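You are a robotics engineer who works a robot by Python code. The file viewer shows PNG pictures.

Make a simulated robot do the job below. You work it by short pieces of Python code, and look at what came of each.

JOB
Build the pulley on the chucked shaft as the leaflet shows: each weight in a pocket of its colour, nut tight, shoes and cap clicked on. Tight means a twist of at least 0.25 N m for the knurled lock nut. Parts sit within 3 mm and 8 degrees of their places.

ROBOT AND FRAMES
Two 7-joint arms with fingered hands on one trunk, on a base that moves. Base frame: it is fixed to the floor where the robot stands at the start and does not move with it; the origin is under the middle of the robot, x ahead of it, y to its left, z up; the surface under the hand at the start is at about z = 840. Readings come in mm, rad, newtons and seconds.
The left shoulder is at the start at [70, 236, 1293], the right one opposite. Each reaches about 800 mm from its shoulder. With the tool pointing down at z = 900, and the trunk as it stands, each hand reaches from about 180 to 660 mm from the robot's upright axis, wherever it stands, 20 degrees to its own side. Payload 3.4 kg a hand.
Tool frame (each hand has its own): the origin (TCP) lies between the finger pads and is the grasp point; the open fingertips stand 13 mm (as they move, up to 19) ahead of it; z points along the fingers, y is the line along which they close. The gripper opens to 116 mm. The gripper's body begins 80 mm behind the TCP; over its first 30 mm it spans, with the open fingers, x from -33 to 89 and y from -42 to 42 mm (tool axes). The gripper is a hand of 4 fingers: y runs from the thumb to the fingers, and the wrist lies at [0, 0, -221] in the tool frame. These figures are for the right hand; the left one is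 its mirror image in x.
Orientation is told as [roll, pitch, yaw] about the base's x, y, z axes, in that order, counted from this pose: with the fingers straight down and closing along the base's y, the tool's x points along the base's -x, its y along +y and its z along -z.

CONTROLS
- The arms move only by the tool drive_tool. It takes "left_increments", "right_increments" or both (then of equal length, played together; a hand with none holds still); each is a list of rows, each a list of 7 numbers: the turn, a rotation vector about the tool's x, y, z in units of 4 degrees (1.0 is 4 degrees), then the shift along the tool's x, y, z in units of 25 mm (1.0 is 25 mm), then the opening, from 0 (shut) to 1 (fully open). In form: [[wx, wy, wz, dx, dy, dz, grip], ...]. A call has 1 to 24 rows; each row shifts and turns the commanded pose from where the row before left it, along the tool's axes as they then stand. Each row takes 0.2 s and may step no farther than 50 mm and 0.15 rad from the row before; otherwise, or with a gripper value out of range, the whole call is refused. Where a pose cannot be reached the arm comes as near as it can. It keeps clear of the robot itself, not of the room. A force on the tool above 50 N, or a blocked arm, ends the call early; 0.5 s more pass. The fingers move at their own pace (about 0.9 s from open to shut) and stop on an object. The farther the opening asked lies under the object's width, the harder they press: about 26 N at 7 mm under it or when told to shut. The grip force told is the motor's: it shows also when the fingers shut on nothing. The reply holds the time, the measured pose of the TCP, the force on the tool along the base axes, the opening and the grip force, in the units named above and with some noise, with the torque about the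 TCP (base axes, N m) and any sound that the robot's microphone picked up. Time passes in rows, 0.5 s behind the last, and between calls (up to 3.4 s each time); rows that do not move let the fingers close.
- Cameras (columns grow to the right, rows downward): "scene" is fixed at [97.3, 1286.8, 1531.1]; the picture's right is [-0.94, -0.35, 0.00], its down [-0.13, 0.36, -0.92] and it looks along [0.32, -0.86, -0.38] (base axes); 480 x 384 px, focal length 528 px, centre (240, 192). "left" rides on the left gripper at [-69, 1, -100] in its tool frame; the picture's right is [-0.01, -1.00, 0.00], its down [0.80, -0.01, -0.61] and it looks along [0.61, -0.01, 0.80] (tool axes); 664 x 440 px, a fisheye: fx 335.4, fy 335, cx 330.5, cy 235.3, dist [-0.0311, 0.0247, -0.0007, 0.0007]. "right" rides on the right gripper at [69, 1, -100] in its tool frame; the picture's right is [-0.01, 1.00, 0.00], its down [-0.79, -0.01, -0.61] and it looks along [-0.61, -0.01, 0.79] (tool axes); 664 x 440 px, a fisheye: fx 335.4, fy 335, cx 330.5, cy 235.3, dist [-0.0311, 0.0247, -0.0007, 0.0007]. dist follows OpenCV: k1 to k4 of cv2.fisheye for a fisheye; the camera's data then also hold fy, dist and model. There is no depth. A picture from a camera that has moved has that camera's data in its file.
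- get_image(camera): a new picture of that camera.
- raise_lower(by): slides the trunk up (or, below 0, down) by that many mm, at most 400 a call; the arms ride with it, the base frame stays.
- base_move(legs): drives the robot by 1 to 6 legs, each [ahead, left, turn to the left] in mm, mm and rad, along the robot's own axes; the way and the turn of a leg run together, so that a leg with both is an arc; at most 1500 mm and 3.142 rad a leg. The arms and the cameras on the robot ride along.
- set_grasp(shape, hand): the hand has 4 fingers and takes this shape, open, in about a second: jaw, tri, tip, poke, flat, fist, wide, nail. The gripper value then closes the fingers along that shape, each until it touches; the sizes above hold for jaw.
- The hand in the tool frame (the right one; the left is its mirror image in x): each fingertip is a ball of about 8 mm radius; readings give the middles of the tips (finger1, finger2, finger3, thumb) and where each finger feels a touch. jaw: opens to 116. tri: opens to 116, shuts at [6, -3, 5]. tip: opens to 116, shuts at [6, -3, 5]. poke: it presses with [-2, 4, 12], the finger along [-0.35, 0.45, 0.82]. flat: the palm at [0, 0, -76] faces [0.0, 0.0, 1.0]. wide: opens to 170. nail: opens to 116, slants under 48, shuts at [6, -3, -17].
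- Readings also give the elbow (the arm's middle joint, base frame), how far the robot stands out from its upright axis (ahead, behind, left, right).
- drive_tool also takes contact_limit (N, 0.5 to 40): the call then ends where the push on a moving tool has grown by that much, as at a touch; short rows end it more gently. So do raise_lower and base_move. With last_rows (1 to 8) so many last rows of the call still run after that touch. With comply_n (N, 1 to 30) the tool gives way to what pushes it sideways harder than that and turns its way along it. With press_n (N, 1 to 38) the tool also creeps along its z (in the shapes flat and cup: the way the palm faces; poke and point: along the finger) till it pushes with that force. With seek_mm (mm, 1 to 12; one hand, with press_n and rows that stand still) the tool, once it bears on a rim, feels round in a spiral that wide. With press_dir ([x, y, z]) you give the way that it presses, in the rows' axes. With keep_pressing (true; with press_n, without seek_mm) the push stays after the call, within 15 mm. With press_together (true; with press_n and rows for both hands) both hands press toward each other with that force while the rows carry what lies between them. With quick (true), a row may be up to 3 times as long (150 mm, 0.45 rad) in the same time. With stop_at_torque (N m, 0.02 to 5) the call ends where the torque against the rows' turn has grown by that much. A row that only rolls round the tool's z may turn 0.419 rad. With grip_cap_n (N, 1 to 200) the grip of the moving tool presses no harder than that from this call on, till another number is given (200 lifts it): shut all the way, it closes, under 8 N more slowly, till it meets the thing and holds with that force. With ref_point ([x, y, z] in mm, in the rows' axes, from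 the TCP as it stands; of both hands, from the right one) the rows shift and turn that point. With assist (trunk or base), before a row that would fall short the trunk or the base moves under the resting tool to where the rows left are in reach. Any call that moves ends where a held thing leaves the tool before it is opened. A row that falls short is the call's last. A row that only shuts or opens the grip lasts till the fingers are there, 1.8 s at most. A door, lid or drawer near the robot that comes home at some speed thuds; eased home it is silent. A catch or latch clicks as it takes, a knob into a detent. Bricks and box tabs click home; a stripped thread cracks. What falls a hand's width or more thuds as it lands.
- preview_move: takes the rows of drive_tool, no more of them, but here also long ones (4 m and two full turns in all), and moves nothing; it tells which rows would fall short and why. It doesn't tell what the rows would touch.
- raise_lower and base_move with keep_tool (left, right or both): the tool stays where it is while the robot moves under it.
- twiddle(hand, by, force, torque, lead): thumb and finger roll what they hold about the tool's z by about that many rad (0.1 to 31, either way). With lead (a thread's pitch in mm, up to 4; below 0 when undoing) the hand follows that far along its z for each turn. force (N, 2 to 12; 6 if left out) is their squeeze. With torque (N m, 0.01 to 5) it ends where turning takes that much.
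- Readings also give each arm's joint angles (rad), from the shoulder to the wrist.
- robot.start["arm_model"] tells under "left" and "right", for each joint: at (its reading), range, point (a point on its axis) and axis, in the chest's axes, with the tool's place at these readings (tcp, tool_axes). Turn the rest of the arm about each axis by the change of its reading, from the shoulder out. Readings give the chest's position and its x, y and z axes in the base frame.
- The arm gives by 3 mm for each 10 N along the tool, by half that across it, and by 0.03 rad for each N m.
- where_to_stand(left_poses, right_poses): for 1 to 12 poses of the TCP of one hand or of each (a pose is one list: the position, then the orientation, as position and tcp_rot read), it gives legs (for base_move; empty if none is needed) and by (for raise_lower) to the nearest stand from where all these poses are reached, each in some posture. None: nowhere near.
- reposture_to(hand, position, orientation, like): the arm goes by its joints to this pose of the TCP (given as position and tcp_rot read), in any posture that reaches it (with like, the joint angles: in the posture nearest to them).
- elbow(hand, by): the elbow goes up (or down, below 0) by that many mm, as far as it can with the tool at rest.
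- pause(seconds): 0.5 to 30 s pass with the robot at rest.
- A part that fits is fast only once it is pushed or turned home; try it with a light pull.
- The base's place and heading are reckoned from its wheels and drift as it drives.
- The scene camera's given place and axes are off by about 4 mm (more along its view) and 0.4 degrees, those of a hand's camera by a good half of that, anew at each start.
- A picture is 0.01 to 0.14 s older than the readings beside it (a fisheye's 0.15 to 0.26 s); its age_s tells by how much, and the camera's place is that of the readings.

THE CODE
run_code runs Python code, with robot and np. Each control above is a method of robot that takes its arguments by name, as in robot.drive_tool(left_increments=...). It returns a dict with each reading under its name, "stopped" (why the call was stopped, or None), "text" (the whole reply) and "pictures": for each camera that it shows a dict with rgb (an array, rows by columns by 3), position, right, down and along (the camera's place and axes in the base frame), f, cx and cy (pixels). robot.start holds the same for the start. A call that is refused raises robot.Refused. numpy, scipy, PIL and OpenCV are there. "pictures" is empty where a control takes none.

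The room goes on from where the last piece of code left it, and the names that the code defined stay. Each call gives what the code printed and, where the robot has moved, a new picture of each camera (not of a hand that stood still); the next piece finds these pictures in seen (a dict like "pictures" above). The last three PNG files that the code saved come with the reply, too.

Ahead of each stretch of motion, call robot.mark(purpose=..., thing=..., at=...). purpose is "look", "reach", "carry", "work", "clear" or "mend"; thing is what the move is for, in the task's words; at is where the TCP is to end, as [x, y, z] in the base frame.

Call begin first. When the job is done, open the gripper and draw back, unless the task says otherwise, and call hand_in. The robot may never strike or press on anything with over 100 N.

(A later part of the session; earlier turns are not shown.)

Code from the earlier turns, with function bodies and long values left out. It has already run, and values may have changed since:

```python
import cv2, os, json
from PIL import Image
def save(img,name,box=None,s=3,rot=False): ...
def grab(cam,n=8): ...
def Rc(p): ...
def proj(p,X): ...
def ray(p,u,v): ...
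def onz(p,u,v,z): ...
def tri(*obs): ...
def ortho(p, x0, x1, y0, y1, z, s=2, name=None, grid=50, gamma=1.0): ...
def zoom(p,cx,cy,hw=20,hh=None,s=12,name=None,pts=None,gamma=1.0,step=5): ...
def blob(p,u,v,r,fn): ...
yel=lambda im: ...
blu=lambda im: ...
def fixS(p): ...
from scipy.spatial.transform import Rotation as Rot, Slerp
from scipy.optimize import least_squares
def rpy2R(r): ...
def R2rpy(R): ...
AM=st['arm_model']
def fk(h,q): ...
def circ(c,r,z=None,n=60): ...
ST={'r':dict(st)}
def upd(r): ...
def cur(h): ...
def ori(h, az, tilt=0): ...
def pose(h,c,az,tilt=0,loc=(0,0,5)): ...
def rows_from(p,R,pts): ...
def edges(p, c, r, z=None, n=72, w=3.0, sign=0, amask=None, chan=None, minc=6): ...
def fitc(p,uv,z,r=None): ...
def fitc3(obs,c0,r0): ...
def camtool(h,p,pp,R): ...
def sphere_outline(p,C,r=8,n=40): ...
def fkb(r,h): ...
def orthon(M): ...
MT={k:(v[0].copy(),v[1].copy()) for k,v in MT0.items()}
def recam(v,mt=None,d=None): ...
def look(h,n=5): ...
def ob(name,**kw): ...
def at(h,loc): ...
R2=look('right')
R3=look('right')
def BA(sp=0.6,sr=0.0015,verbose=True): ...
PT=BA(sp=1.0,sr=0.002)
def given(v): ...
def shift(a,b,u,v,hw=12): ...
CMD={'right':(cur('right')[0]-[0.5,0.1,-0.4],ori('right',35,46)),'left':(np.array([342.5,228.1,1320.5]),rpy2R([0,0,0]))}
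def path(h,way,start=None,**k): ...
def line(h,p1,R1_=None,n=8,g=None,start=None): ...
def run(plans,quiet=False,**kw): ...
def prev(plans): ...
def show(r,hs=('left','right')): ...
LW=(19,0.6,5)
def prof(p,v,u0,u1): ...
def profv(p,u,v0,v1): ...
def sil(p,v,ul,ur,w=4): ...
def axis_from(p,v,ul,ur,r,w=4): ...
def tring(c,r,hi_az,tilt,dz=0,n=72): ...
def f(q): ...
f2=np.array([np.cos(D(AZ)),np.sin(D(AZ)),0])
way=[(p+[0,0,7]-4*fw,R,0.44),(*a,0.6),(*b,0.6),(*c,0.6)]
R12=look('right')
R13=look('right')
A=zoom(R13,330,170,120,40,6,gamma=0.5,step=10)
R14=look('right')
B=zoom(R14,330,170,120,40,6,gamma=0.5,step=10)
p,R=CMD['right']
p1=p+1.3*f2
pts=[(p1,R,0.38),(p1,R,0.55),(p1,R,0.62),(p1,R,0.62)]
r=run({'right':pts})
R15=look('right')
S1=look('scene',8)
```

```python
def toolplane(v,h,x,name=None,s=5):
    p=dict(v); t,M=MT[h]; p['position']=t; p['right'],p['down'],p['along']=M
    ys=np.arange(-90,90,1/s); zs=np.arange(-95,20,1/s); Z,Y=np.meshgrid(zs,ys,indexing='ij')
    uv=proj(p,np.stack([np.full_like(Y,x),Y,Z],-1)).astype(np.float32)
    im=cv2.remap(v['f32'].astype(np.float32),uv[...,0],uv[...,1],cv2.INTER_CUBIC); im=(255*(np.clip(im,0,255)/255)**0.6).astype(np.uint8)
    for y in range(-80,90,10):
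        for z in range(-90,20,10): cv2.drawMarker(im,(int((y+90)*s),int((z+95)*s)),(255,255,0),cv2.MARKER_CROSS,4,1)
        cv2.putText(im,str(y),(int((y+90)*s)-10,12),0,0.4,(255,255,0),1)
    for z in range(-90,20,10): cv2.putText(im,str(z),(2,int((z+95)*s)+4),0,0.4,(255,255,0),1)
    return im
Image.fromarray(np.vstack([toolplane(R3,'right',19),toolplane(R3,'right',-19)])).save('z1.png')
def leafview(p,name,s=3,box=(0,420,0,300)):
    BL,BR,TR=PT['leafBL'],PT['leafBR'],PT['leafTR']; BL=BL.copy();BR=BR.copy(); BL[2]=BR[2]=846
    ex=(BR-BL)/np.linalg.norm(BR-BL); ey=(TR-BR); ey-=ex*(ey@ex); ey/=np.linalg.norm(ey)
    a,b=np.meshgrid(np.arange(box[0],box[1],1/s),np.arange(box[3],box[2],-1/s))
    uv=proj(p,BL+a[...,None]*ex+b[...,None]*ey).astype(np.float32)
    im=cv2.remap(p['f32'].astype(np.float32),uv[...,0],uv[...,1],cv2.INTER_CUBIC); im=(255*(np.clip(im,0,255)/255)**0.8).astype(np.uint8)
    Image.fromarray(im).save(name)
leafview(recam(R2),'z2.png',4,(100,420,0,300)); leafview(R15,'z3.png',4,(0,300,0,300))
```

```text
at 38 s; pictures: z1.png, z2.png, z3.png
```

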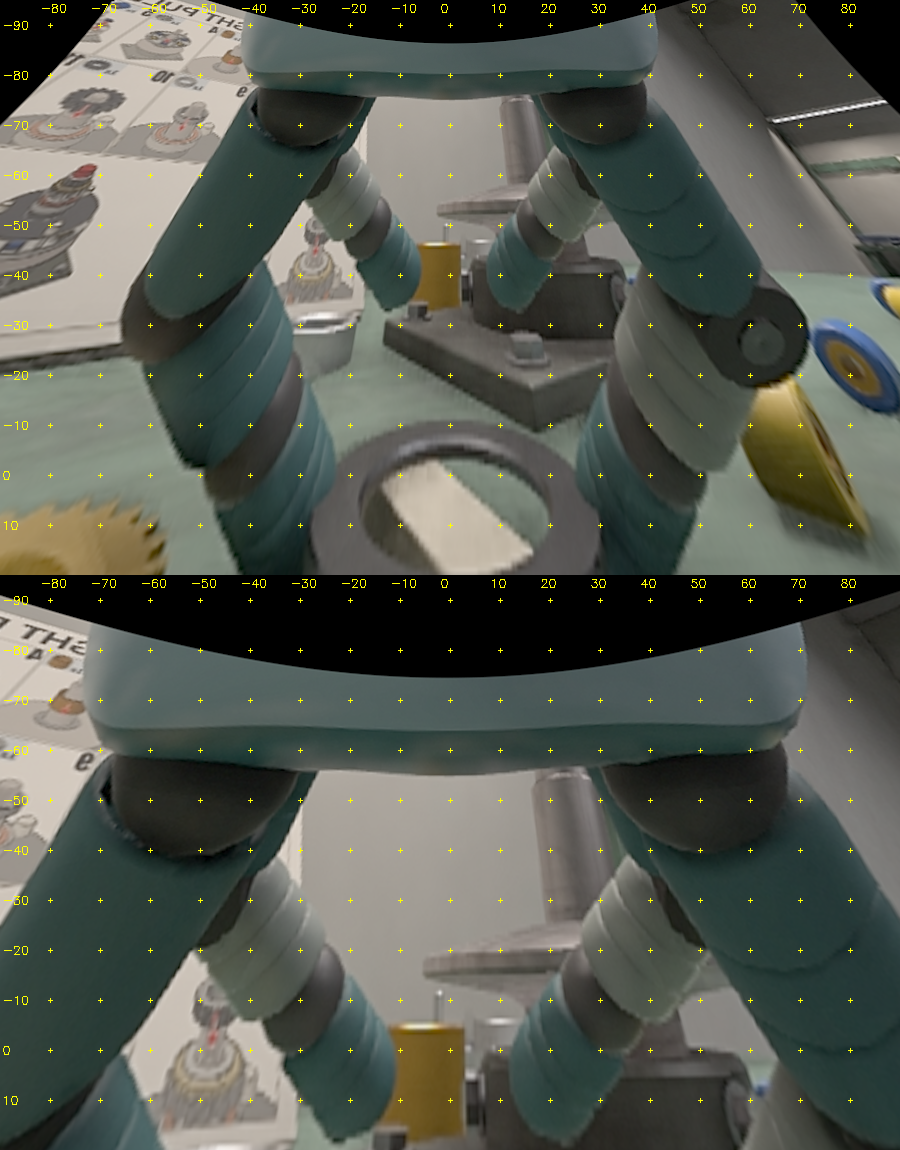

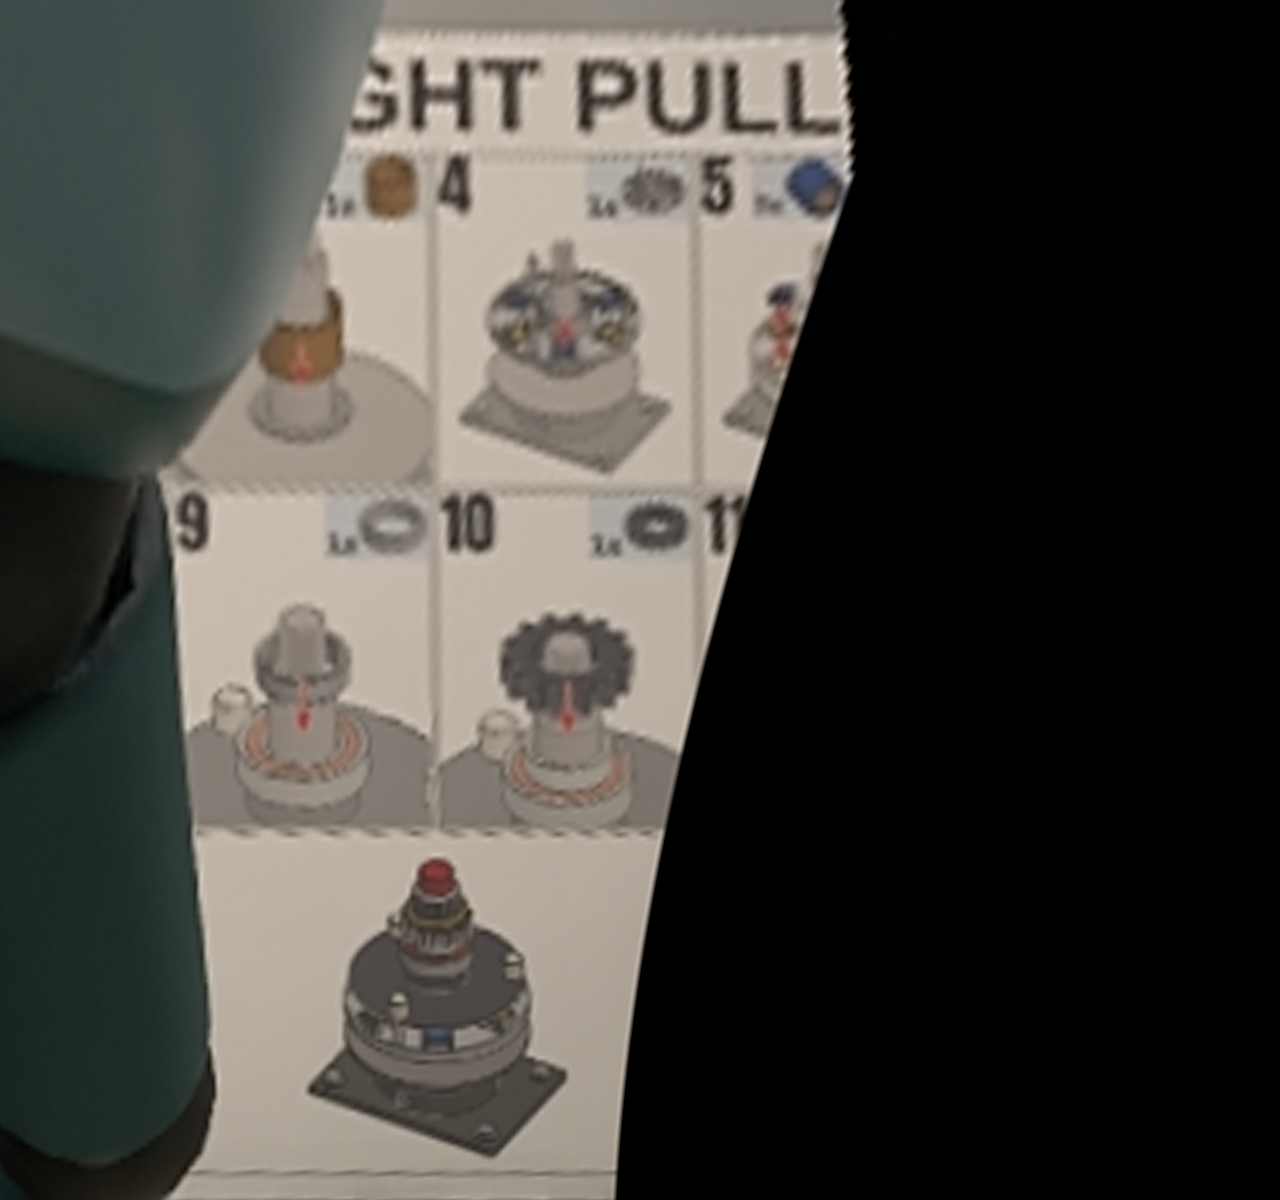

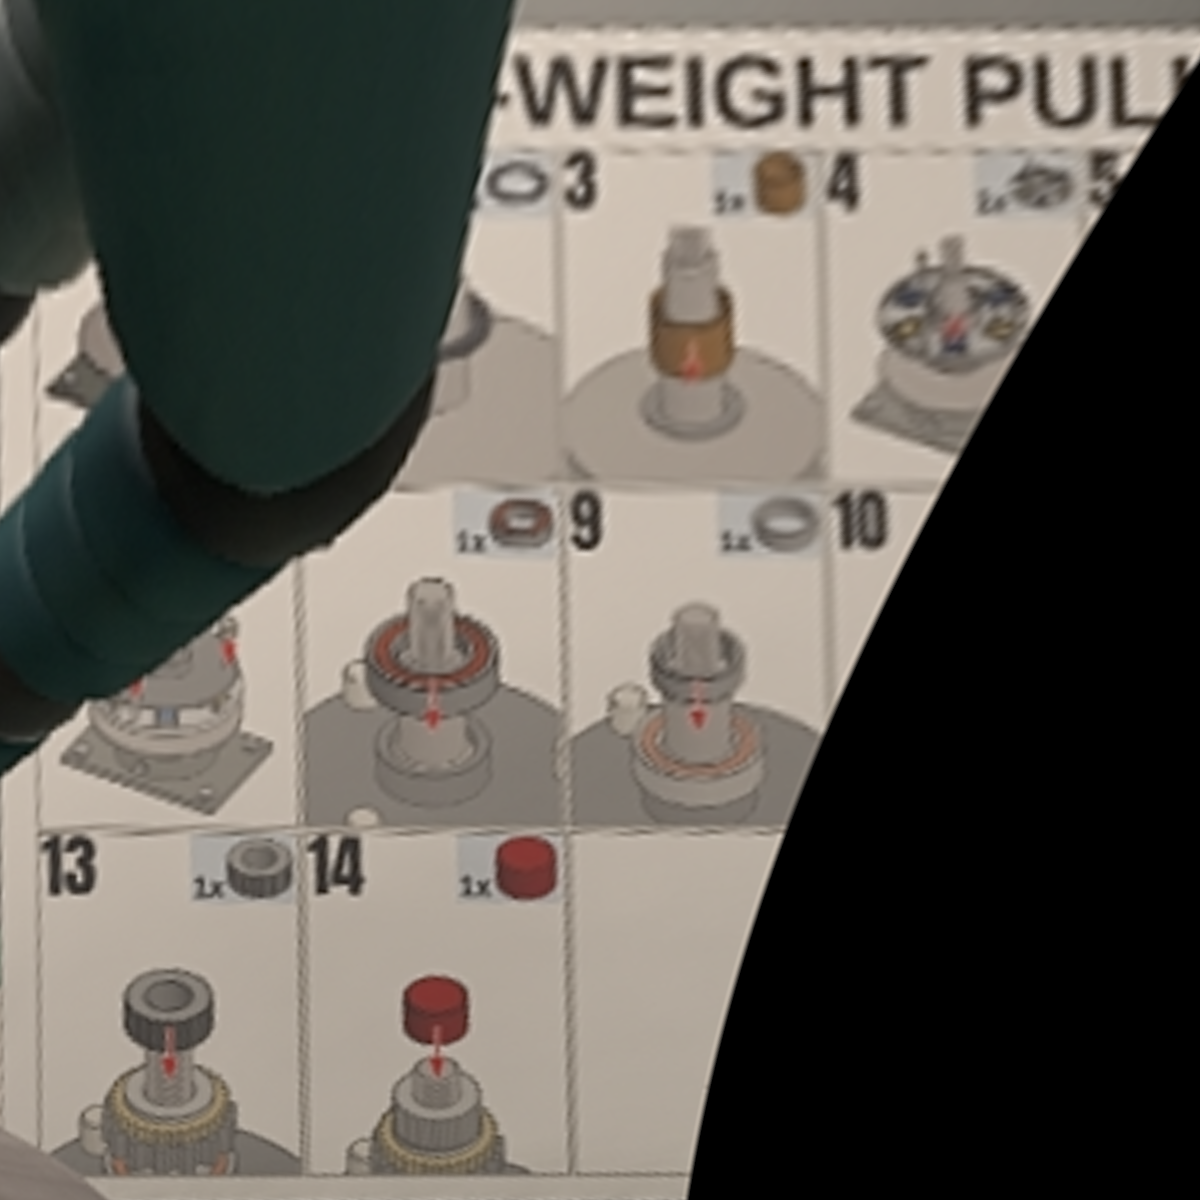

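```python
def P6(h,c,az,tilt=0,loc=(0,0,5)):
    p,R=pose(h,c,az,tilt,loc); return [*map(float,p),*map(float,R2rpy(R))]
LP=[P6('left',(666,152,871),180),P6('left',(541,157,1105),180),P6('left',(541,157,980),264),P6('left',(829,338,878),276),P6('left',(829,338,960),276),P6('left',(815,141,850),200),P6('left',(420,209,851),0),P6('left',(449,425,851),0),P6('left',(582,395,855),180)]
RP=[P6('right',(545,-110,1060),90,40),P6('right',(413,115,851),0),P6('right',(356,-260,851),0),P6('right',(431,-47,851),0),P6('right',(620,-385,851),0),P6('right',(541,157,1080),30)]
r=robot.where_to_stand(left_poses=LP,right_poses=RP); print(r['text'])
off=np.array([245,20,0])
pk=pose('right',(545,-110,1060),90,40)
p,R=CMD['right']
prev({'right':[(p-70*f2,R,1),(*pk,1),(pk[0]-off,pk[1],1)]})
```

```text
legs: [[375.0, 225.0, 0.0], [0.0, 0.0, -0.262]]
by: 100.0
every row is in reach
right fingertips at the last pose, as now bent (base frame): [[255.0, -145.0, 1048.0], [256.0, -116.0, 1072.0], [343.0, -116.0, 1072.0], [343.0, -145.0, 1048.0]]
at 38 s; pictures: scene
```

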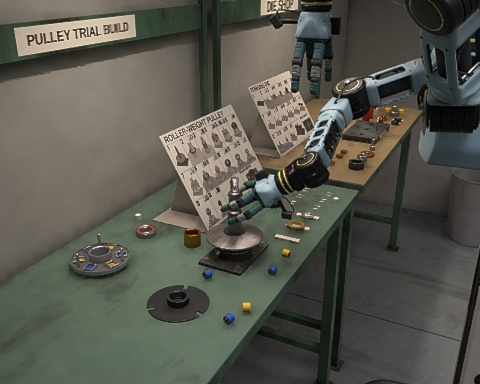

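```python
LN_=['bush','shaft hi','shaft lo','sheave','sheave hi','bearing','b1','b2','ramp']; RN_=['park','y1','shoeF','gold','cap','shaft hi']
def test(off,dz=0,hd=0):
    out=[]
    for h,PS,N in (('left',LP,LN_),('right',RP,RN_)):
        for q,n in zip(PS,N):
            Rz=Rot.from_euler('z',-hd).as_matrix()
            p=Rz@(np.array(q[:3])-[off[0],off[1],dz]); rr=R2rpy(Rz@rpy2R(q[3:]))
            r=robot.where_to_stand(**{h+'_poses':[[*map(float,p),*map(float,rr)]]})
            if r.get('legs') or r.get('by') or r.get('legs') is None: out.append((h[0],n,r.get('legs'),r.get('by')))
    print(off,dz,hd,out)
test((245,20)); test((270,40),-50); test((280,80))
```

```text
(245, 20) 0 0 [('l', 'bush', [[0.0, -75.0, 0.0]], 0.0), ('l', 'shaft hi', [], -100.0), ('l', 'shaft lo', [[0.0, -75.0, 0.0]], 0.0), ('l', 'sheave', [[75.0, 0.0, 0.0]], -100.0), ('l', 'sheave hi', [[75.0, 0.0, 0.0]], 0.0), ('l', 'bearing', [[75.0, 0.0, 0.0]], -100.0), ('r', 'shoeF', [], 100.0), ('r', 'shaft hi', [], 100.0)]
(270, 40) -50 0 [('l', 'bush', [[-75.0, 0.0, 0.0]], 0.0), ('l', 'shaft lo', [], 100.0), ('l', 'sheave', [[75.0, 0.0, 0.0]], 0.0), ('l', 'sheave hi', [[75.0, 0.0, 0.0]], 0.0), ('l', 'bearing', [[75.0, 0.0, 0.0]], 0.0), ('l', 'b1', [], 100.0), ('r', 'park', [], 100.0), ('r', 'y1', [], 100.0), ('r', 'shoeF', [], 100.0), ('r', 'gold', [], 100.0)]
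(280, 80) 0 0 [('l', 'bush', [], 100.0), ('l', 'sheave', [[75.0, 0.0, 0.0]], 0.0), ('l', 'sheave hi', [[75.0, 0.0, 0.0]], 0.0), ('l', 'bearing', [[75.0, 0.0, 0.0]], -100.0), ('r', 'park', [], 100.0)]
at 38 s; pictures: scene
```

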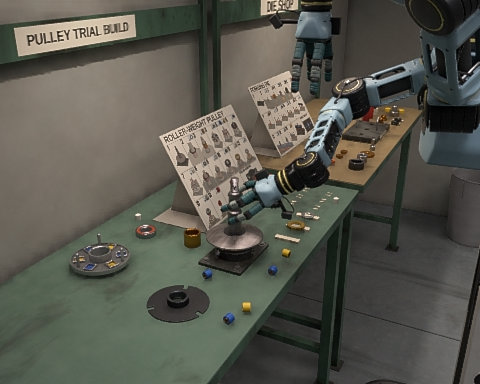

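```python
rng=np.random.default_rng(0)
def ik(h,p,R,q0,w=0.0):
    lim=np.array(AM[h]['range']); mid=lim.mean(1); half=(lim[:,1]-lim[:,0])/2
    def f(q):
        a,B,_=fk(h,q); return np.r_[(a-p)/100,Rot.from_matrix(B@R.T).as_rotvec(),w*((q-mid)/half)**3]
    s=least_squares(f,np.clip(q0,lim[:,0]+1e-3,lim[:,1]-1e-3),bounds=(lim[:,0],lim[:,1]),max_nfev=60)
    return s.x,np.linalg.norm(s.fun[:6]),np.minimum(s.x-lim[:,0],lim[:,1]-s.x)
def iks(h,q6,base=(245,20,1293.5),n=4):
    p=np.array(q6[:3])-base; R=rpy2R(q6[3:]); lim=np.array(AM[h]['range']); out=[]
    for i in range(n):
        q0=np.array(ST['r'][h+'_joint angles']) if i==0 else rng.uniform(lim[:,0],lim[:,1])
        q,e,m=ik(h,p,R,q0,0.02)
        if e<0.01: out.append((i,q.round(2).tolist(),round(m.min(),2),(fk(h,q)[2][3]+base).round().tolist()))
    return out
for h,PS,N in (('left',LP,LN_),):
    for q,n in zip(PS,N):
        print(n); [print('    ',o) for o in iks(h,q)]
sh=lambda w:(w[0]-off,w[1],0.5)
prev({'left':[sh(pose('left',(666,152,960),180)),sh(pose('left',(666,152,871),180)),sh(pose('left',(666,152,1105),180)),sh(pose('left',(541,157,1105),180)),sh(pose('left',(541,157,980),180)),sh(pose('left',(541,157,1090),180)),sh(pose('left',(829,338,1000),276)),sh(pose('left',(829,338,878),276)),sh(pose('left',(700,260,1110),270)),sh(pose('left',(541,157,1110),264)),sh(pose('left',(541,157,980),264))]})
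```

```text
bush
     (1, [1.26, 0.65, -1.82, 1.73, -1.9, 1.2, -0.39], np.float64(0.75), [534.0, 399.0, 1217.0])
shaft hi
     (0, [-0.72, 2.37, 0.92, 2.45, -1.16, 1.16, -0.18], np.float64(0.07), [464.0, 430.0, 1442.0])
     (3, [-0.72, 2.37, 0.92, 2.45, -1.16, 1.16, -0.18], np.float64(0.07), [464.0, 430.0, 1442.0])
shaft lo
     (0, [-1.09, 2.49, 0.76, 2.4, -1.66, 0.96, 1.52], np.float64(0.07), [525.0, 405.0, 1383.0])
     (3, [1.52, 0.89, -1.87, 2.4, 1.29, -1.37, -1.71], np.float64(0.12), [504.0, 452.0, 1275.0])
sheave
     (1, [1.41, -0.21, 2.07, 0.76, 1.28, 1.09, -0.42], np.float64(0.2), [579.0, 225.0, 1237.0])
     (2, [1.21, 0.55, -1.55, 0.76, -1.66, 1.23, 0.33], np.float64(0.73), [544.0, 374.0, 1207.0])
     (3, [1.21, 0.55, -1.55, 0.76, -1.66, 1.23, 0.33], np.float64(0.73), [544.0, 374.0, 1207.0])
sheave hi
     (1, [1.39, 0.68, -1.62, 1.0, -1.6, 1.36, 0.43], np.float64(0.65), [539.0, 405.0, 1251.0])
bearing
b1
     (1, [-0.25, 1.03, -0.85, 2.47, -2.77, 1.47, 2.73], np.float64(0.05), [291.0, 479.0, 1135.0])
     (2, [1.15, 1.04, -2.27, 2.47, -2.6, 1.19, -2.98], np.float64(0.02), [449.0, 480.0, 1213.0])
b2
     (0, [-0.86, 2.23, -0.49, 2.23, -2.72, 0.27, -2.98], np.float64(0.03), [446.0, 481.0, 1377.0])
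     (1, [1.76, 0.1, 2.55, 2.23, -0.98, -0.69, 2.2], np.float64(0.01), [582.0, 299.0, 1321.0])
     (2, [-0.81, 0.39, 0.5, 2.23, 0.61, -1.56, -1.69], np.float64(0.28), [150.0, 372.0, 1104.0])
     (3, [1.76, 0.1, 2.55, 2.23, -0.98, -0.69, 2.2], np.float64(0.01), [582.0, 299.0, 1321.0])
ramp
     (0, [-1.06, 2.11, 0.12, 1.96, -1.7, 0.56, -0.77], np.float64(0.1), [451.0, 489.0, 1340.0])
     (3, [-1.06, 2.11, 0.12, 1.96, -1.7, 0.56, -0.77], np.float64(0.1), [451.0, 489.0, 1340.0])
left hand would fall short: row 1, 2, 3, 4, 5, 6, 7, 8, 9, 10, 11 (row 1: the arm would meet the other arm; short by 193.0 mm and 0.0 rad; the last pose is in reach with the trunk moved by -200.0 mm; with assist the robot looks for a place from which the rows are in reach)
left fingertips at the last pose, as now bent (base frame): [[231.0, 162.0, 981.0], [227.0, 124.0, 981.0], [358.0, 110.0, 981.0], [362.0, 148.0, 981.0]]
at 38 s; pictures: scene
```

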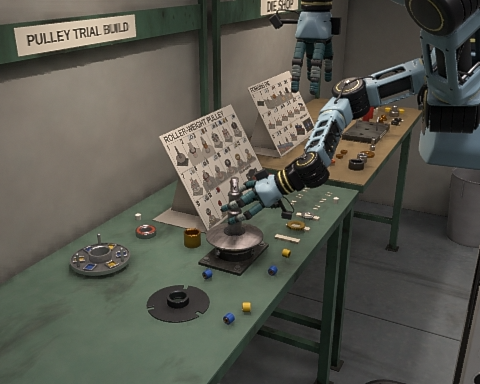

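```python
B0=np.array([235,100,1293.5])
qs=np.array(ST['r']['left_joint angles'])
for c in [(650,230,1180),(660,260,1200),(680,250,1170)]:
    p,R=pose('left',c,180)
    q,e,m=ik('left',p-B0,R,[1.6,0.8,-1.7,1.9,-1.6,1.5,-0.4],0.02)
    T=[fk('left',qs+(q-qs)*t) for t in np.linspace(0,1,7)]
    print(c,q.round(2),round(e,3),m.min().round(2)); print('  ',[(x[0]+B0).round().tolist() for x in T]); print('   tilt',[round(np.degrees(np.arccos(-x[1][2,2]))) for x in T])
for n,c,az in [('bush',(666,152,871),180),('sh hi',(541,157,1105),180),('sh lo',(541,157,980),180),('sheave',(829,338,878),276),('sh hi',(541,157,1110),264),('sh lo',(541,157,980),264),('sh lo',(541,157,980),204)]:
    p,R=pose('left',c,az); q,e,m=ik('left',p-B0,R,[1.3,0.7,-1.8,1.7,-1.9,1.2,0],0.02); print(n,q.round(2),round(e,3),m.min().round(2),(fk('left',q)[2][3]+B0).round())
p,R=CMD['right']
pk=pose('right',(545,-110,1060),90,40)
way=[(p-75*f2+[0,0,8],R,0.9),(*pose('right',(470,20,1030),50,48),1),(*pk,1)]
robot.mark(purpose='clear',thing='thrust washer',at=list(pk[0]))
r=run({'right':path('right',way,step=35,blend=25)})
```

```text
(650, 230, 1180) [ 2.06  0.72 -1.78  1.91 -1.18  1.57 -0.42] 0.0 0.43
   [[572.0, 327.0, 1321.0], [580.0, 409.0, 1321.0], [593.0, 434.0, 1285.0], [618.0, 394.0, 1247.0], [637.0, 316.0, 1224.0], [641.0, 248.0, 1204.0], [650.0, 230.0, 1185.0]]
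code37:8: RuntimeWarning: invalid value encountered in arccos
  print(c,q.round(2),round(e,3),m.min().round(2)); print('  ',[(x[0]+B0).round().tolist() for x in T]); print('   tilt',[round(np.degrees(np.arccos(-x[1][2,2]))) for x in T])
Traceback (most recent call last):
  File "code37", line 8, in <module>
    print(c,q.round(2),round(e,3),m.min().round(2)); print('  ',[(x[0]+B0).round().tolist() for x in T]); print('   tilt',[round(np.degrees(np.arccos(-x[1][2,2]))) for x in T])
                                                                                                                           ~~~~~^^^^^^^^^^^^^^^^^^^^^^^^^^^^^^^^^^^
ValueError: cannot convert float NaN to integer
at 38 s; pictures: none, as the robot has not moved
```

```python
for n,c,az in [('bush',(666,152,871),180),('sh hi',(541,157,1105),180),('sh lo',(541,157,980),180),('sheave',(829,338,878),276),('sh hi',(541,157,1110),264),('sh lo',(541,157,980),264),('sh lo',(541,157,980),204)]:
    p,R=pose('left',c,az); q,e,m=ik('left',p-B0,R,[1.3,0.7,-1.8,1.7,-1.9,1.2,0],0.02); print(n,q.round(2),round(e,3),m.min().round(2),(fk('left',q)[2][3]+B0).round())
p,R=CMD['right']
pk=pose('right',(545,-110,1060),90,40)
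way=[(p-75*f2+[0,0,8],R,0.9),(*pose('right',(470,20,1030),50,48),1),(*pk,1)]
robot.mark(purpose='clear',thing='thrust washer',at=list(pk[0]))
r=run({'right':path('right',way,step=35,blend=25)})
RP0=look('right'); leafview(RP0,'z1.png',3)
```

```text
bush [ 1.23  0.39 -1.76  1.55 -1.9   1.26 -0.33] 0.0 0.75 [ 549.  414. 1200.]
sh hi [ 1.94  0.56 -1.75  2.25 -1.31  1.39  0.07] 0.0 0.26 [ 534.  458. 1378.]
sh lo [ 1.54  0.54 -1.85  2.21 -1.77  1.35  0.13] 0.0 0.3 [ 550.  453. 1279.]
sheave [ 1.23  0.38 -1.58  0.72 -1.68  1.24  0.46] 0.0 0.69 [ 551.  412. 1205.]
sh hi [ 1.96  0.56 -1.75  2.25 -1.29  1.39  1.53] 0.0 0.26 [ 532.  458. 1382.]
sh lo [ 1.53  0.54 -1.85  2.21 -1.77  1.35  1.59] 0.0 0.3 [ 550.  453. 1278.]
sh lo [ 1.54  0.54 -1.85  2.21 -1.77  1.35  0.55] 0.0 0.3 [ 550.  453. 1279.]
right pos [543.9, -112.9, 1062.5] rot [0.0, -0.7, 1.568] F [0.1, -0.4, 0.2] M [-0.03, -0.02, 0.0] w 115.5 gf 0.1
   tips [[19.0, 65.2, 4.7], [-18.9, 65.7, 4.8], [-18.8, -66.0, 4.9], [18.2, -66.3, 4.8]] q [0.984, 0.668, -0.873, 1.424, 1.66, -1.401, -2.587] elbow [269.3, -389.4, 1184.0]
    {'stopped': None, 'clock': 43.7, "right joints allow a turn about the tool's z of": [5.585, -0.349], 'robot x, y, heading': [0.5, -1.8, 0.002], 'chest position': [4.8, 1.4, 1295.4]}
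   err right [-1.1  0.3 -1.3] [ 0.002 -0.    -0.003]
at 44 s; pictures: scene, right, z1.png
```

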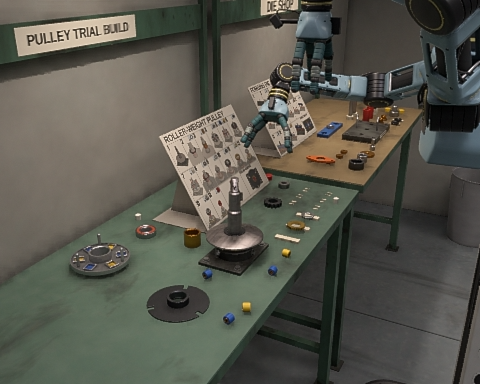

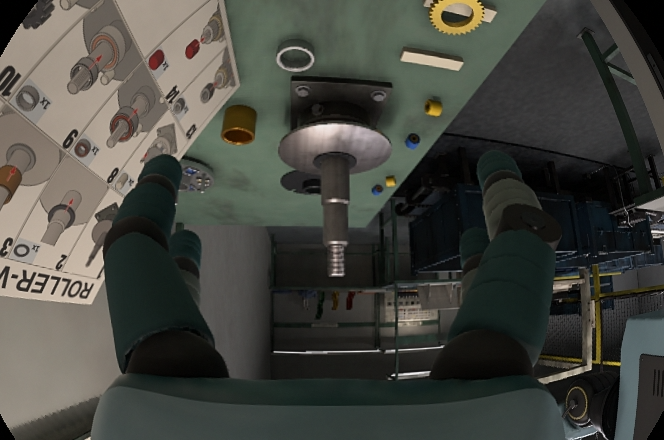

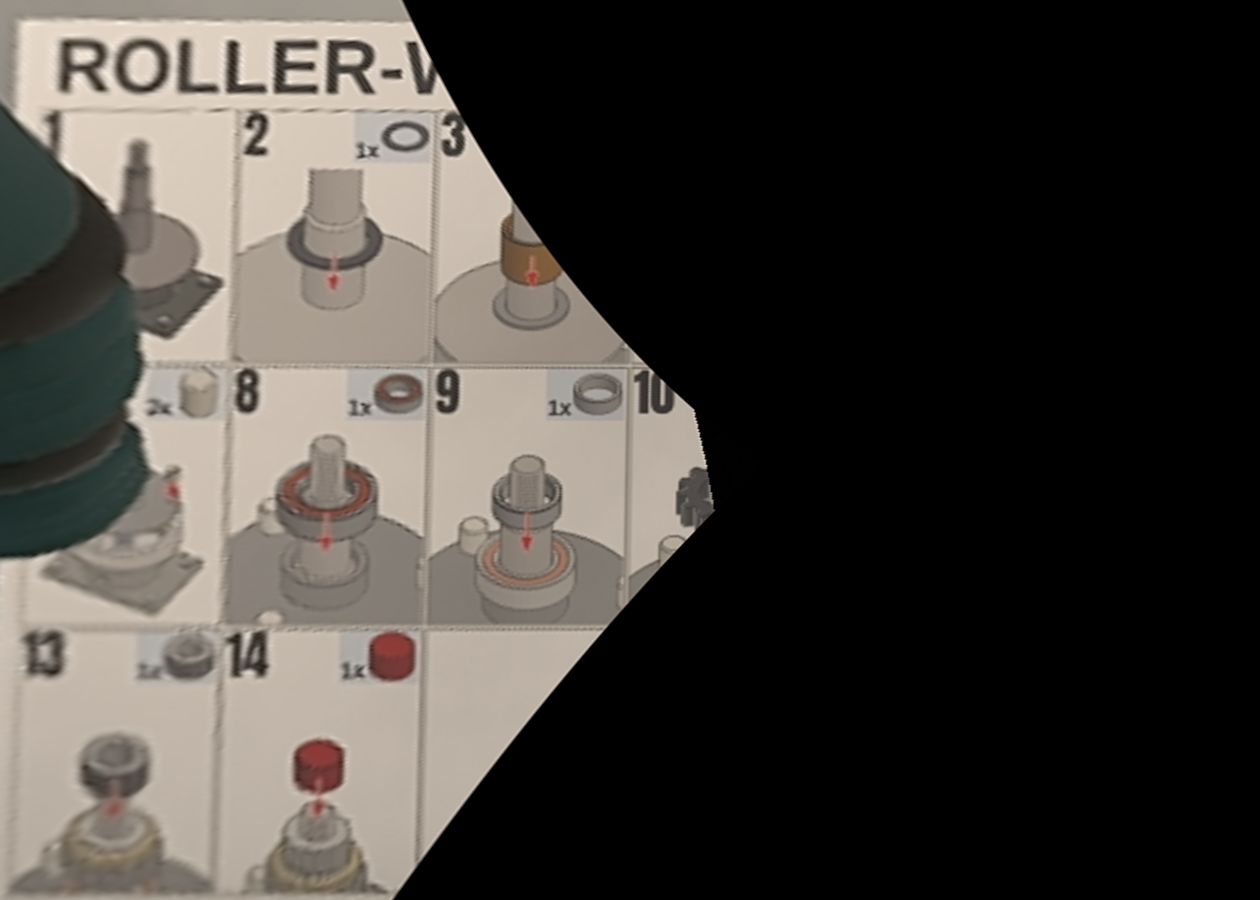

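```python
p,R=CMD['right']
r=prev({'right':[(p-np.array([235,100,0])*t,R,1) for t in (0.33,0.66,1)]})
if 'every row' in r['text']:
    robot.mark(purpose='reach',thing='bush',at=[666,152,876])
    r=upd(robot.base_move(legs=[[235,100,0]],keep_tool='right')); show(r)
    RP1=look('right')
```

```text
every row is in reach
right fingertips at the last pose, as now bent (base frame): [[244.0, -225.0, 1048.0], [243.0, -196.0, 1072.0], [375.0, -196.0, 1072.0], [375.0, -224.0, 1049.0]]
left pos [574.2, 326.1, 1322.1] rot [0.0, 0.0, 0.001] F [-0.1, 0.5, 0.7] M [-0.04, -0.03, 0.03] w 115.8 gf 0.0
   tips [[-19.3, 66.5, 4.8], [19.4, 66.2, 4.6], [19.6, -65.7, 5.3], [-18.7, -66.6, 5.3]] q [-0.07, 2.354, 0.654, 1.974, -0.648, 1.641, -0.831] elbow [341.9, 519.4, 1499.4]
right pos [541.0, -115.3, 1064.6] rot [-0.001, -0.7, 1.568] F [0.3, 1.0, -0.2] M [0.04, -0.03, -0.01] w 115.5 gf 0.0
   tips [[19.0, 65.2, 4.7], [-18.9, 65.7, 4.8], [-18.8, -66.0, 4.9], [18.2, -66.3, 4.8]] q [0.44, 1.829, -0.77, 2.372, 2.241, -0.852, -2.878] elbow [298.7, -404.1, 1349.2]
    {'stopped': None, 'clock': 49.5, 'robot x, y, heading': [231.2, 100.4, -0.003], 'chest position': [234.1, 99.2, 1295.6]}
at 49 s; pictures: scene, right, left
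```

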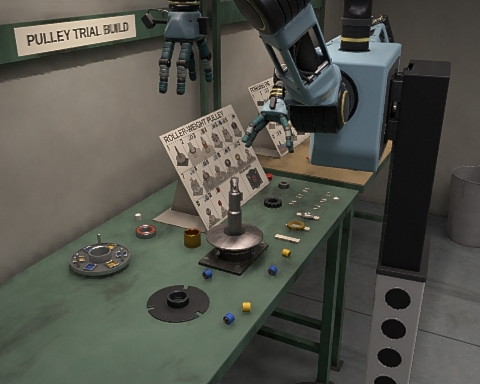

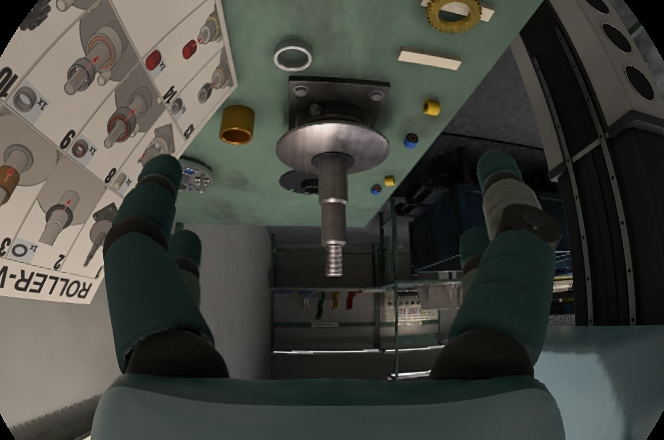

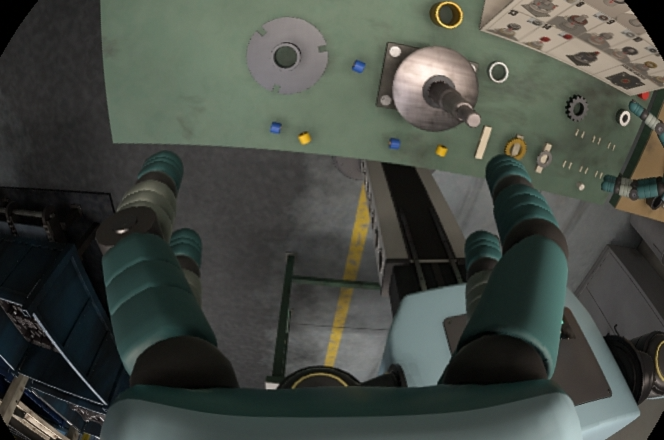

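```python
CMD['right']=cur('right'); CMD['left']=cur('left')
LA=look('left',8)
for p in (RP0,RP1):
    u=335 if p is RP0 else 333
    o,m,half=sil(p,185,u-14,u+14); print('shaft',(o+m*18/np.sin(half)).round(1),'x at y=157.5',(o+m*(157.5-o[1])/m[1]).round(1))
c=onz(LA,447,15,877); print(c, fitc(LA,edges(LA,c,22,w=3,chan=(1,0,-1)),877))
c=onz(LA,473.5,120.5,1058); print('top',c.round(1))
c=np.array([541,157,893.]); print('rim',fitc(LA,edges(LA,c,70,w=6),893))
c=onz(LA,287,55,844); print('ramp',fitc(LA,edges(LA,c,70,w=6),844))
p,R=pose('left',(650,215,1180),180)
r=upd(robot.reposture_to(hand='left',position=list(map(float,p)),orientation=list(map(float,R2rpy(R))),like=[2.06,0.72,-1.78,1.91,-1.18,1.57,-0.42])); show(r,('left',))
CMD['left']=(p,R); print(cur('left')[0]-p)
LB=look('left',8)
```

```text
shaft [538.2 162.6] x at y=157.5 [538.2 157.5]
shaft [538.4 148. ] x at y=157.5 [538.3 157.5]
[666.5735478  143.80764523 877.        ] (array([666.12, 143.1 ,  20.95]), np.float64(0.39), 56)
top [ 538.7  156.1 1058. ]
rim (array([538.98, 155.93,  72.62]), np.float64(0.48), 63)
ramp (array([579.68, 400.9 ,  68.51]), np.float64(0.37), 71)
left pos [648.8, 215.7, 1184.5] rot [0.004, 0.002, 0.001] F [-0.4, -0.4, -0.1] M [0.0, -0.04, -0.02] w 115.8 gf 0.1
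   tips [[-19.3, 66.5, 4.8], [19.4, 66.2, 4.6], [19.6, -65.7, 5.3], [-18.7, -66.6, 5.3]] q [2.023, 0.688, -1.726, 1.906, -1.201, 1.588, -0.377] elbow [510.3, 488.1, 1393.0]
    {'stopped': None, 'clock': 53.6, 'robot x, y, heading': [231.1, 100.4, -0.003], 'chest position': [234.3, 98.0, 1295.3]}
[-1.2  0.7 -0.5]
at 54 s; pictures: scene, left
```

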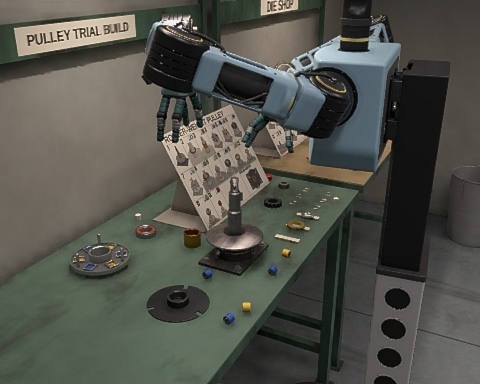

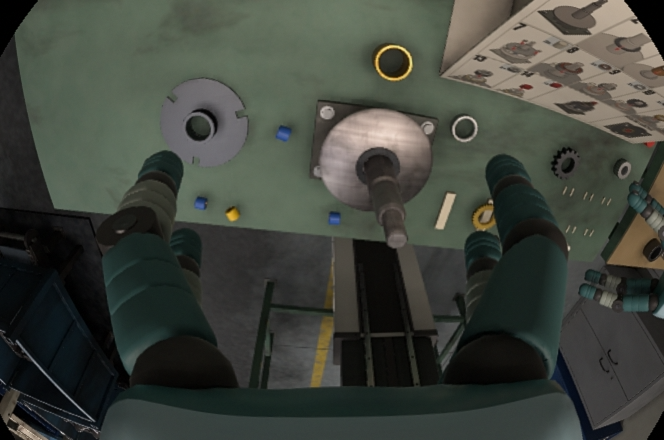

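```python
c=onz(LB,393.5,62,877); f1=fitc(LB,edges(LB,c,22,w=2,chan=(1,0,-1),sign=-1),877); print(f1)
print('top',onz(LB,397,239.5,1058).round(1)); print('rim',fitc(LB,edges(LB,np.array([539,156,893.]),72,w=4),893))
cb=f1[0][:2]
a=pose('left',(*cb,905),160)
robot.mark(purpose='reach',thing='bush',at=[*cb,876])
r=run({'left':path('left',[(*pose('left',(cb[0]-2,cb[1]+12,1020),165),0.5),(*a,0.42)],step=40)})
LC=look('left',6)
c=np.array([*cb,877.]); uvo=edges(LC,c,22,w=3,chan=(1,0,-1),sign=-1); uvi=edges(LC,c,18.5,w=2.5)
print(fitc(LC,uvo,877),fitc(LC,uvi,877), at('left',(0,0,5)))
zoom(LC,330,160,110,100,5,'z1.png',pts=np.vstack([uvo,uvi]),step=10);
```

```text
(array([666.57, 142.57,  23.1 ]), np.float64(0.14), 62)
top [ 540.1  157.5 1058. ]
rim (array([537.61, 157.1 ,  72.86]), np.float64(0.35), 51)
left pos [666.9, 141.8, 910.6] rot [-0.002, 0.005, -0.352] F [-0.4, -0.1, -0.2] M [0.01, -0.01, -0.03] w 47.5 gf 0.0
   tips [[-19.8, 31.4, 5.7], [18.7, 31.4, 4.7], [19.4, -32.3, 4.9], [-18.9, -33.3, 5.0]] q [1.496, 0.328, -2.0, 1.606, -1.665, 1.122, -0.609] elbow [569.0, 400.3, 1268.2]
    {'stopped': None, 'clock': 56.0, "left joints allow a turn about the tool's z of": [2.269, -3.665], 'robot x, y, heading': [231.1, 100.4, -0.003], 'chest position': [236.1, 98.5, 1297.6]}
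   err left [ 0.3 -0.8  0.6] [-0.     0.005 -0.003]
(array([669.  , 139.9 ,  22.39]), np.float64(0.05), 37) (array([666.67, 141.82,  19.35]), np.float64(0.56), 44) [666.87 141.8  905.6 ]
at 56 s; pictures: scene, left, z1.png
```

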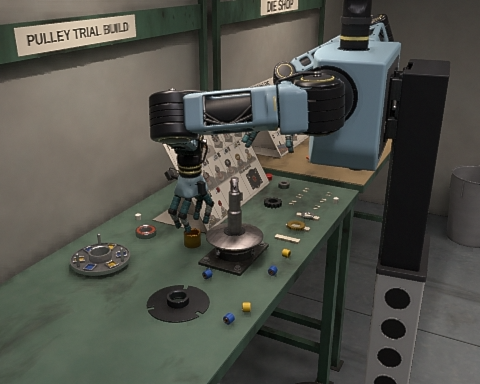

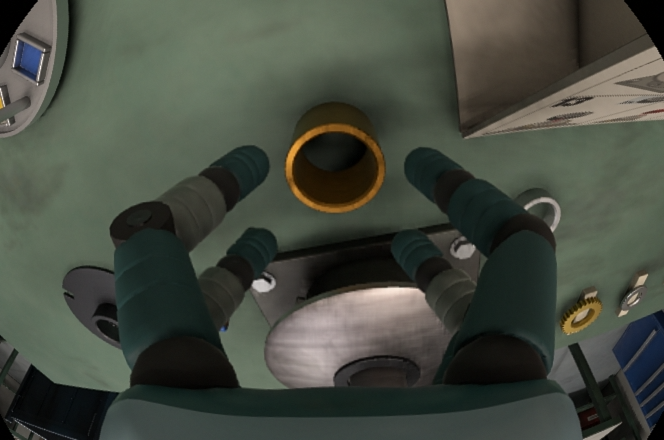

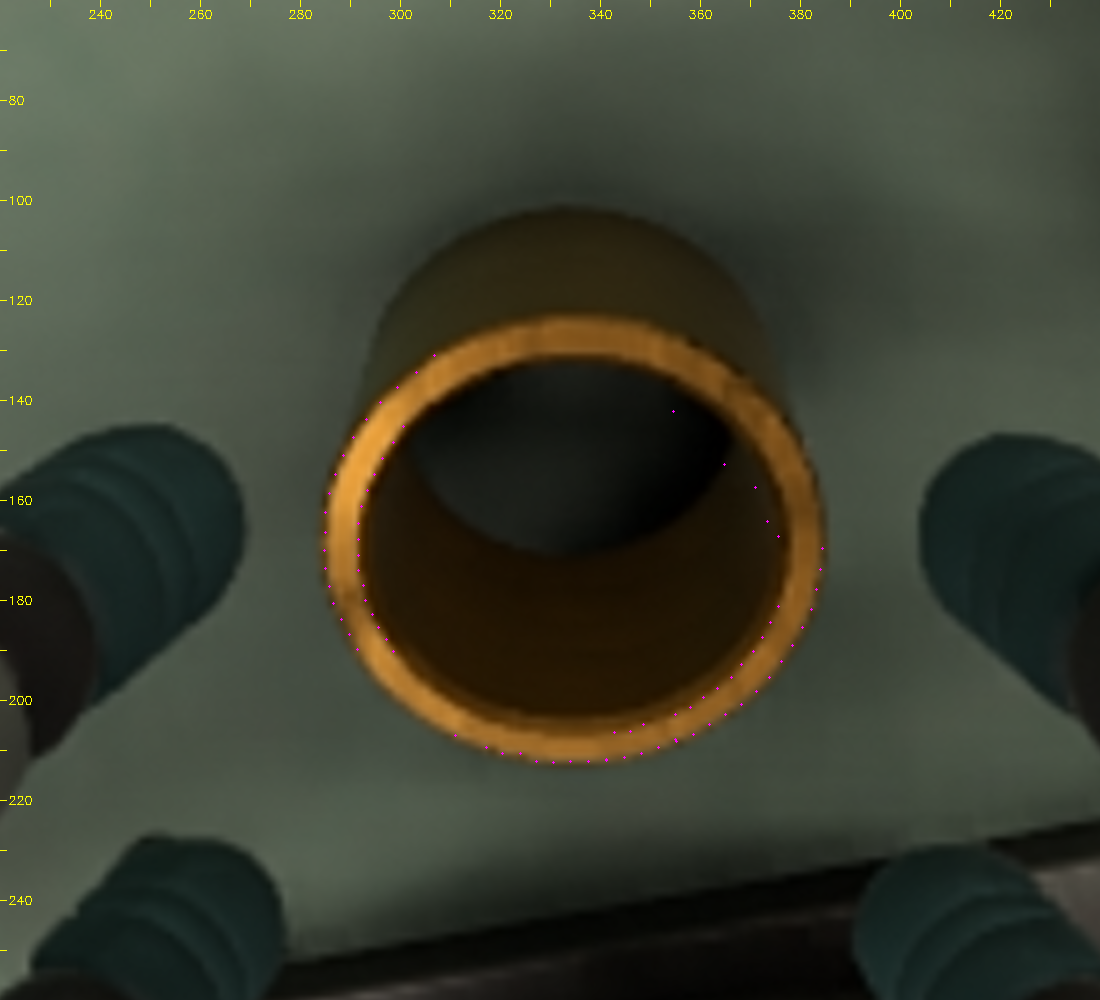

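```python
c=np.array([669,139.9,877.])
uvo=edges(LC,c,22.4,w=1.5,chan=(1,0,-1),sign=-1); uvi=edges(LC,c,19,w=1.5,chan=(1,0,-1),sign=1)
print(fitc(LC,uvo,877),fitc(LC,uvi,877))
bo=np.array([(333,101.2),(320,102.7),(346,102.7),(309,108),(357,108.3),(301,115.5),(365,115.5)])
bi=np.array([(333,171),(320,168.5),(346,168.8),(309,160.5),(358,160.5)])
def f(q):
    g=lambda uv,z,r:np.hypot(*(np.array([onz(LC,u,v,z)[:2] for u,v in uv])-q[:2]).T)-r
    return np.r_[g(uvo,q[2],q[3]),g(uvi,q[2],q[4]),3*g(bo,841,q[3]),g(bi,841,q[4]+0.3)]
s=least_squares(f,[668,141,876,22.5,19]); print(s.x.round(2),s.fun[-12:].round(2))
zoom(LC,30,70,45,70,8,'z1.png',gamma=0.7,step=10);
```

```text
(array([669.  , 139.89,  22.41]), np.float64(0.07), 72) (array([668.76, 140.02,  19.24]), np.float64(0.08), 70)
[670.14 139.66 879.59  21.96  18.84] [-0.51  0.56 -0.06  0.73 -0.81  0.5  -0.98  0.2   0.13  0.12 -0.54 -0.52]
at 56 s; pictures: z1.png
```

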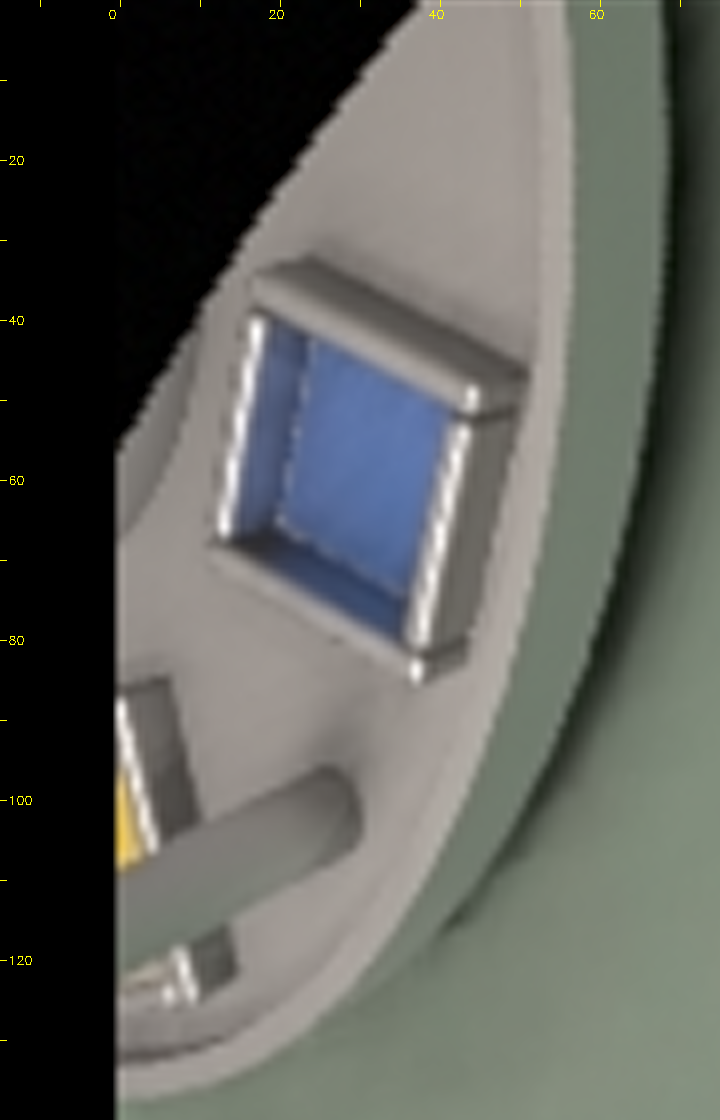

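```python
a=pose('left',(669.3,140.8,872.5),160)
pts=path('left',[(*a,0.42)],step=12)+[(*a,0.16)]*3
r=run({'left':pts},grip_cap_n=16)
LD=look('left',6)
p,R=cur('left')
c=np.array([669.5,140,879.5]); uvo=edges(LD,c,22,w=2.5,chan=(1,0,-1),sign=-1); uvi=edges(LD,c,18.9,w=2.5,chan=(1,0,-1),sign=1)
fi=fitc(LD,uvi,879.5); print(fitc(LD,uvo,879.5),fi, R.T@(np.array([*fi[0][:2],879.5])-p))
zoom(LD,330,200,110,100,5,'z1.png',pts=np.vstack([uvo,uvi]),step=10);
```

```text
left pos [668.9, 140.8, 875.2] rot [-0.002, 0.003, -0.352] F [-0.1, 0.5, 0.0] M [0.0, 0.01, 0.0] w 28.4 gf 11.3
   tips [[-19.6, 19.5, 4.0], [19.2, 21.7, 4.5], [19.3, -22.9, 4.0], [-18.7, -19.1, 4.1]] q [1.426, 0.29, -2.025, 1.518, -1.698, 1.072, -0.63] elbow [570.5, 390.1, 1248.7]
    {'stopped': None, 'clock': 58.4, 'left_mean force': [-0.08, -0.08, 0.08], 'left_touch': [[-13.8, 17.2, 4.3], [15.6, 17.9, 4.0], [15.2, -17.6, 4.3], [-16.7, -15.0, 4.5]], 'right_mean force': [-0.04, 0.18, -0.63], "left joints allow a turn about the tool's z of": [2.269, -3.665], 'robot x, y, heading': [231.1, 100.4, -0.003], 'chest position': [236.3, 98.5, 1297.6]}
   err left [-0.4  0.  -2.3] [-0.001  0.004 -0.003]
(array([670.52, 140.09,  21.68]), np.float64(0.08), 72) (array([670.25, 140.22,  18.68]), np.float64(0.09), 67) [-1.45428822 -0.0875985  -4.30421564]
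at 58 s; pictures: scene, left, z1.png
```

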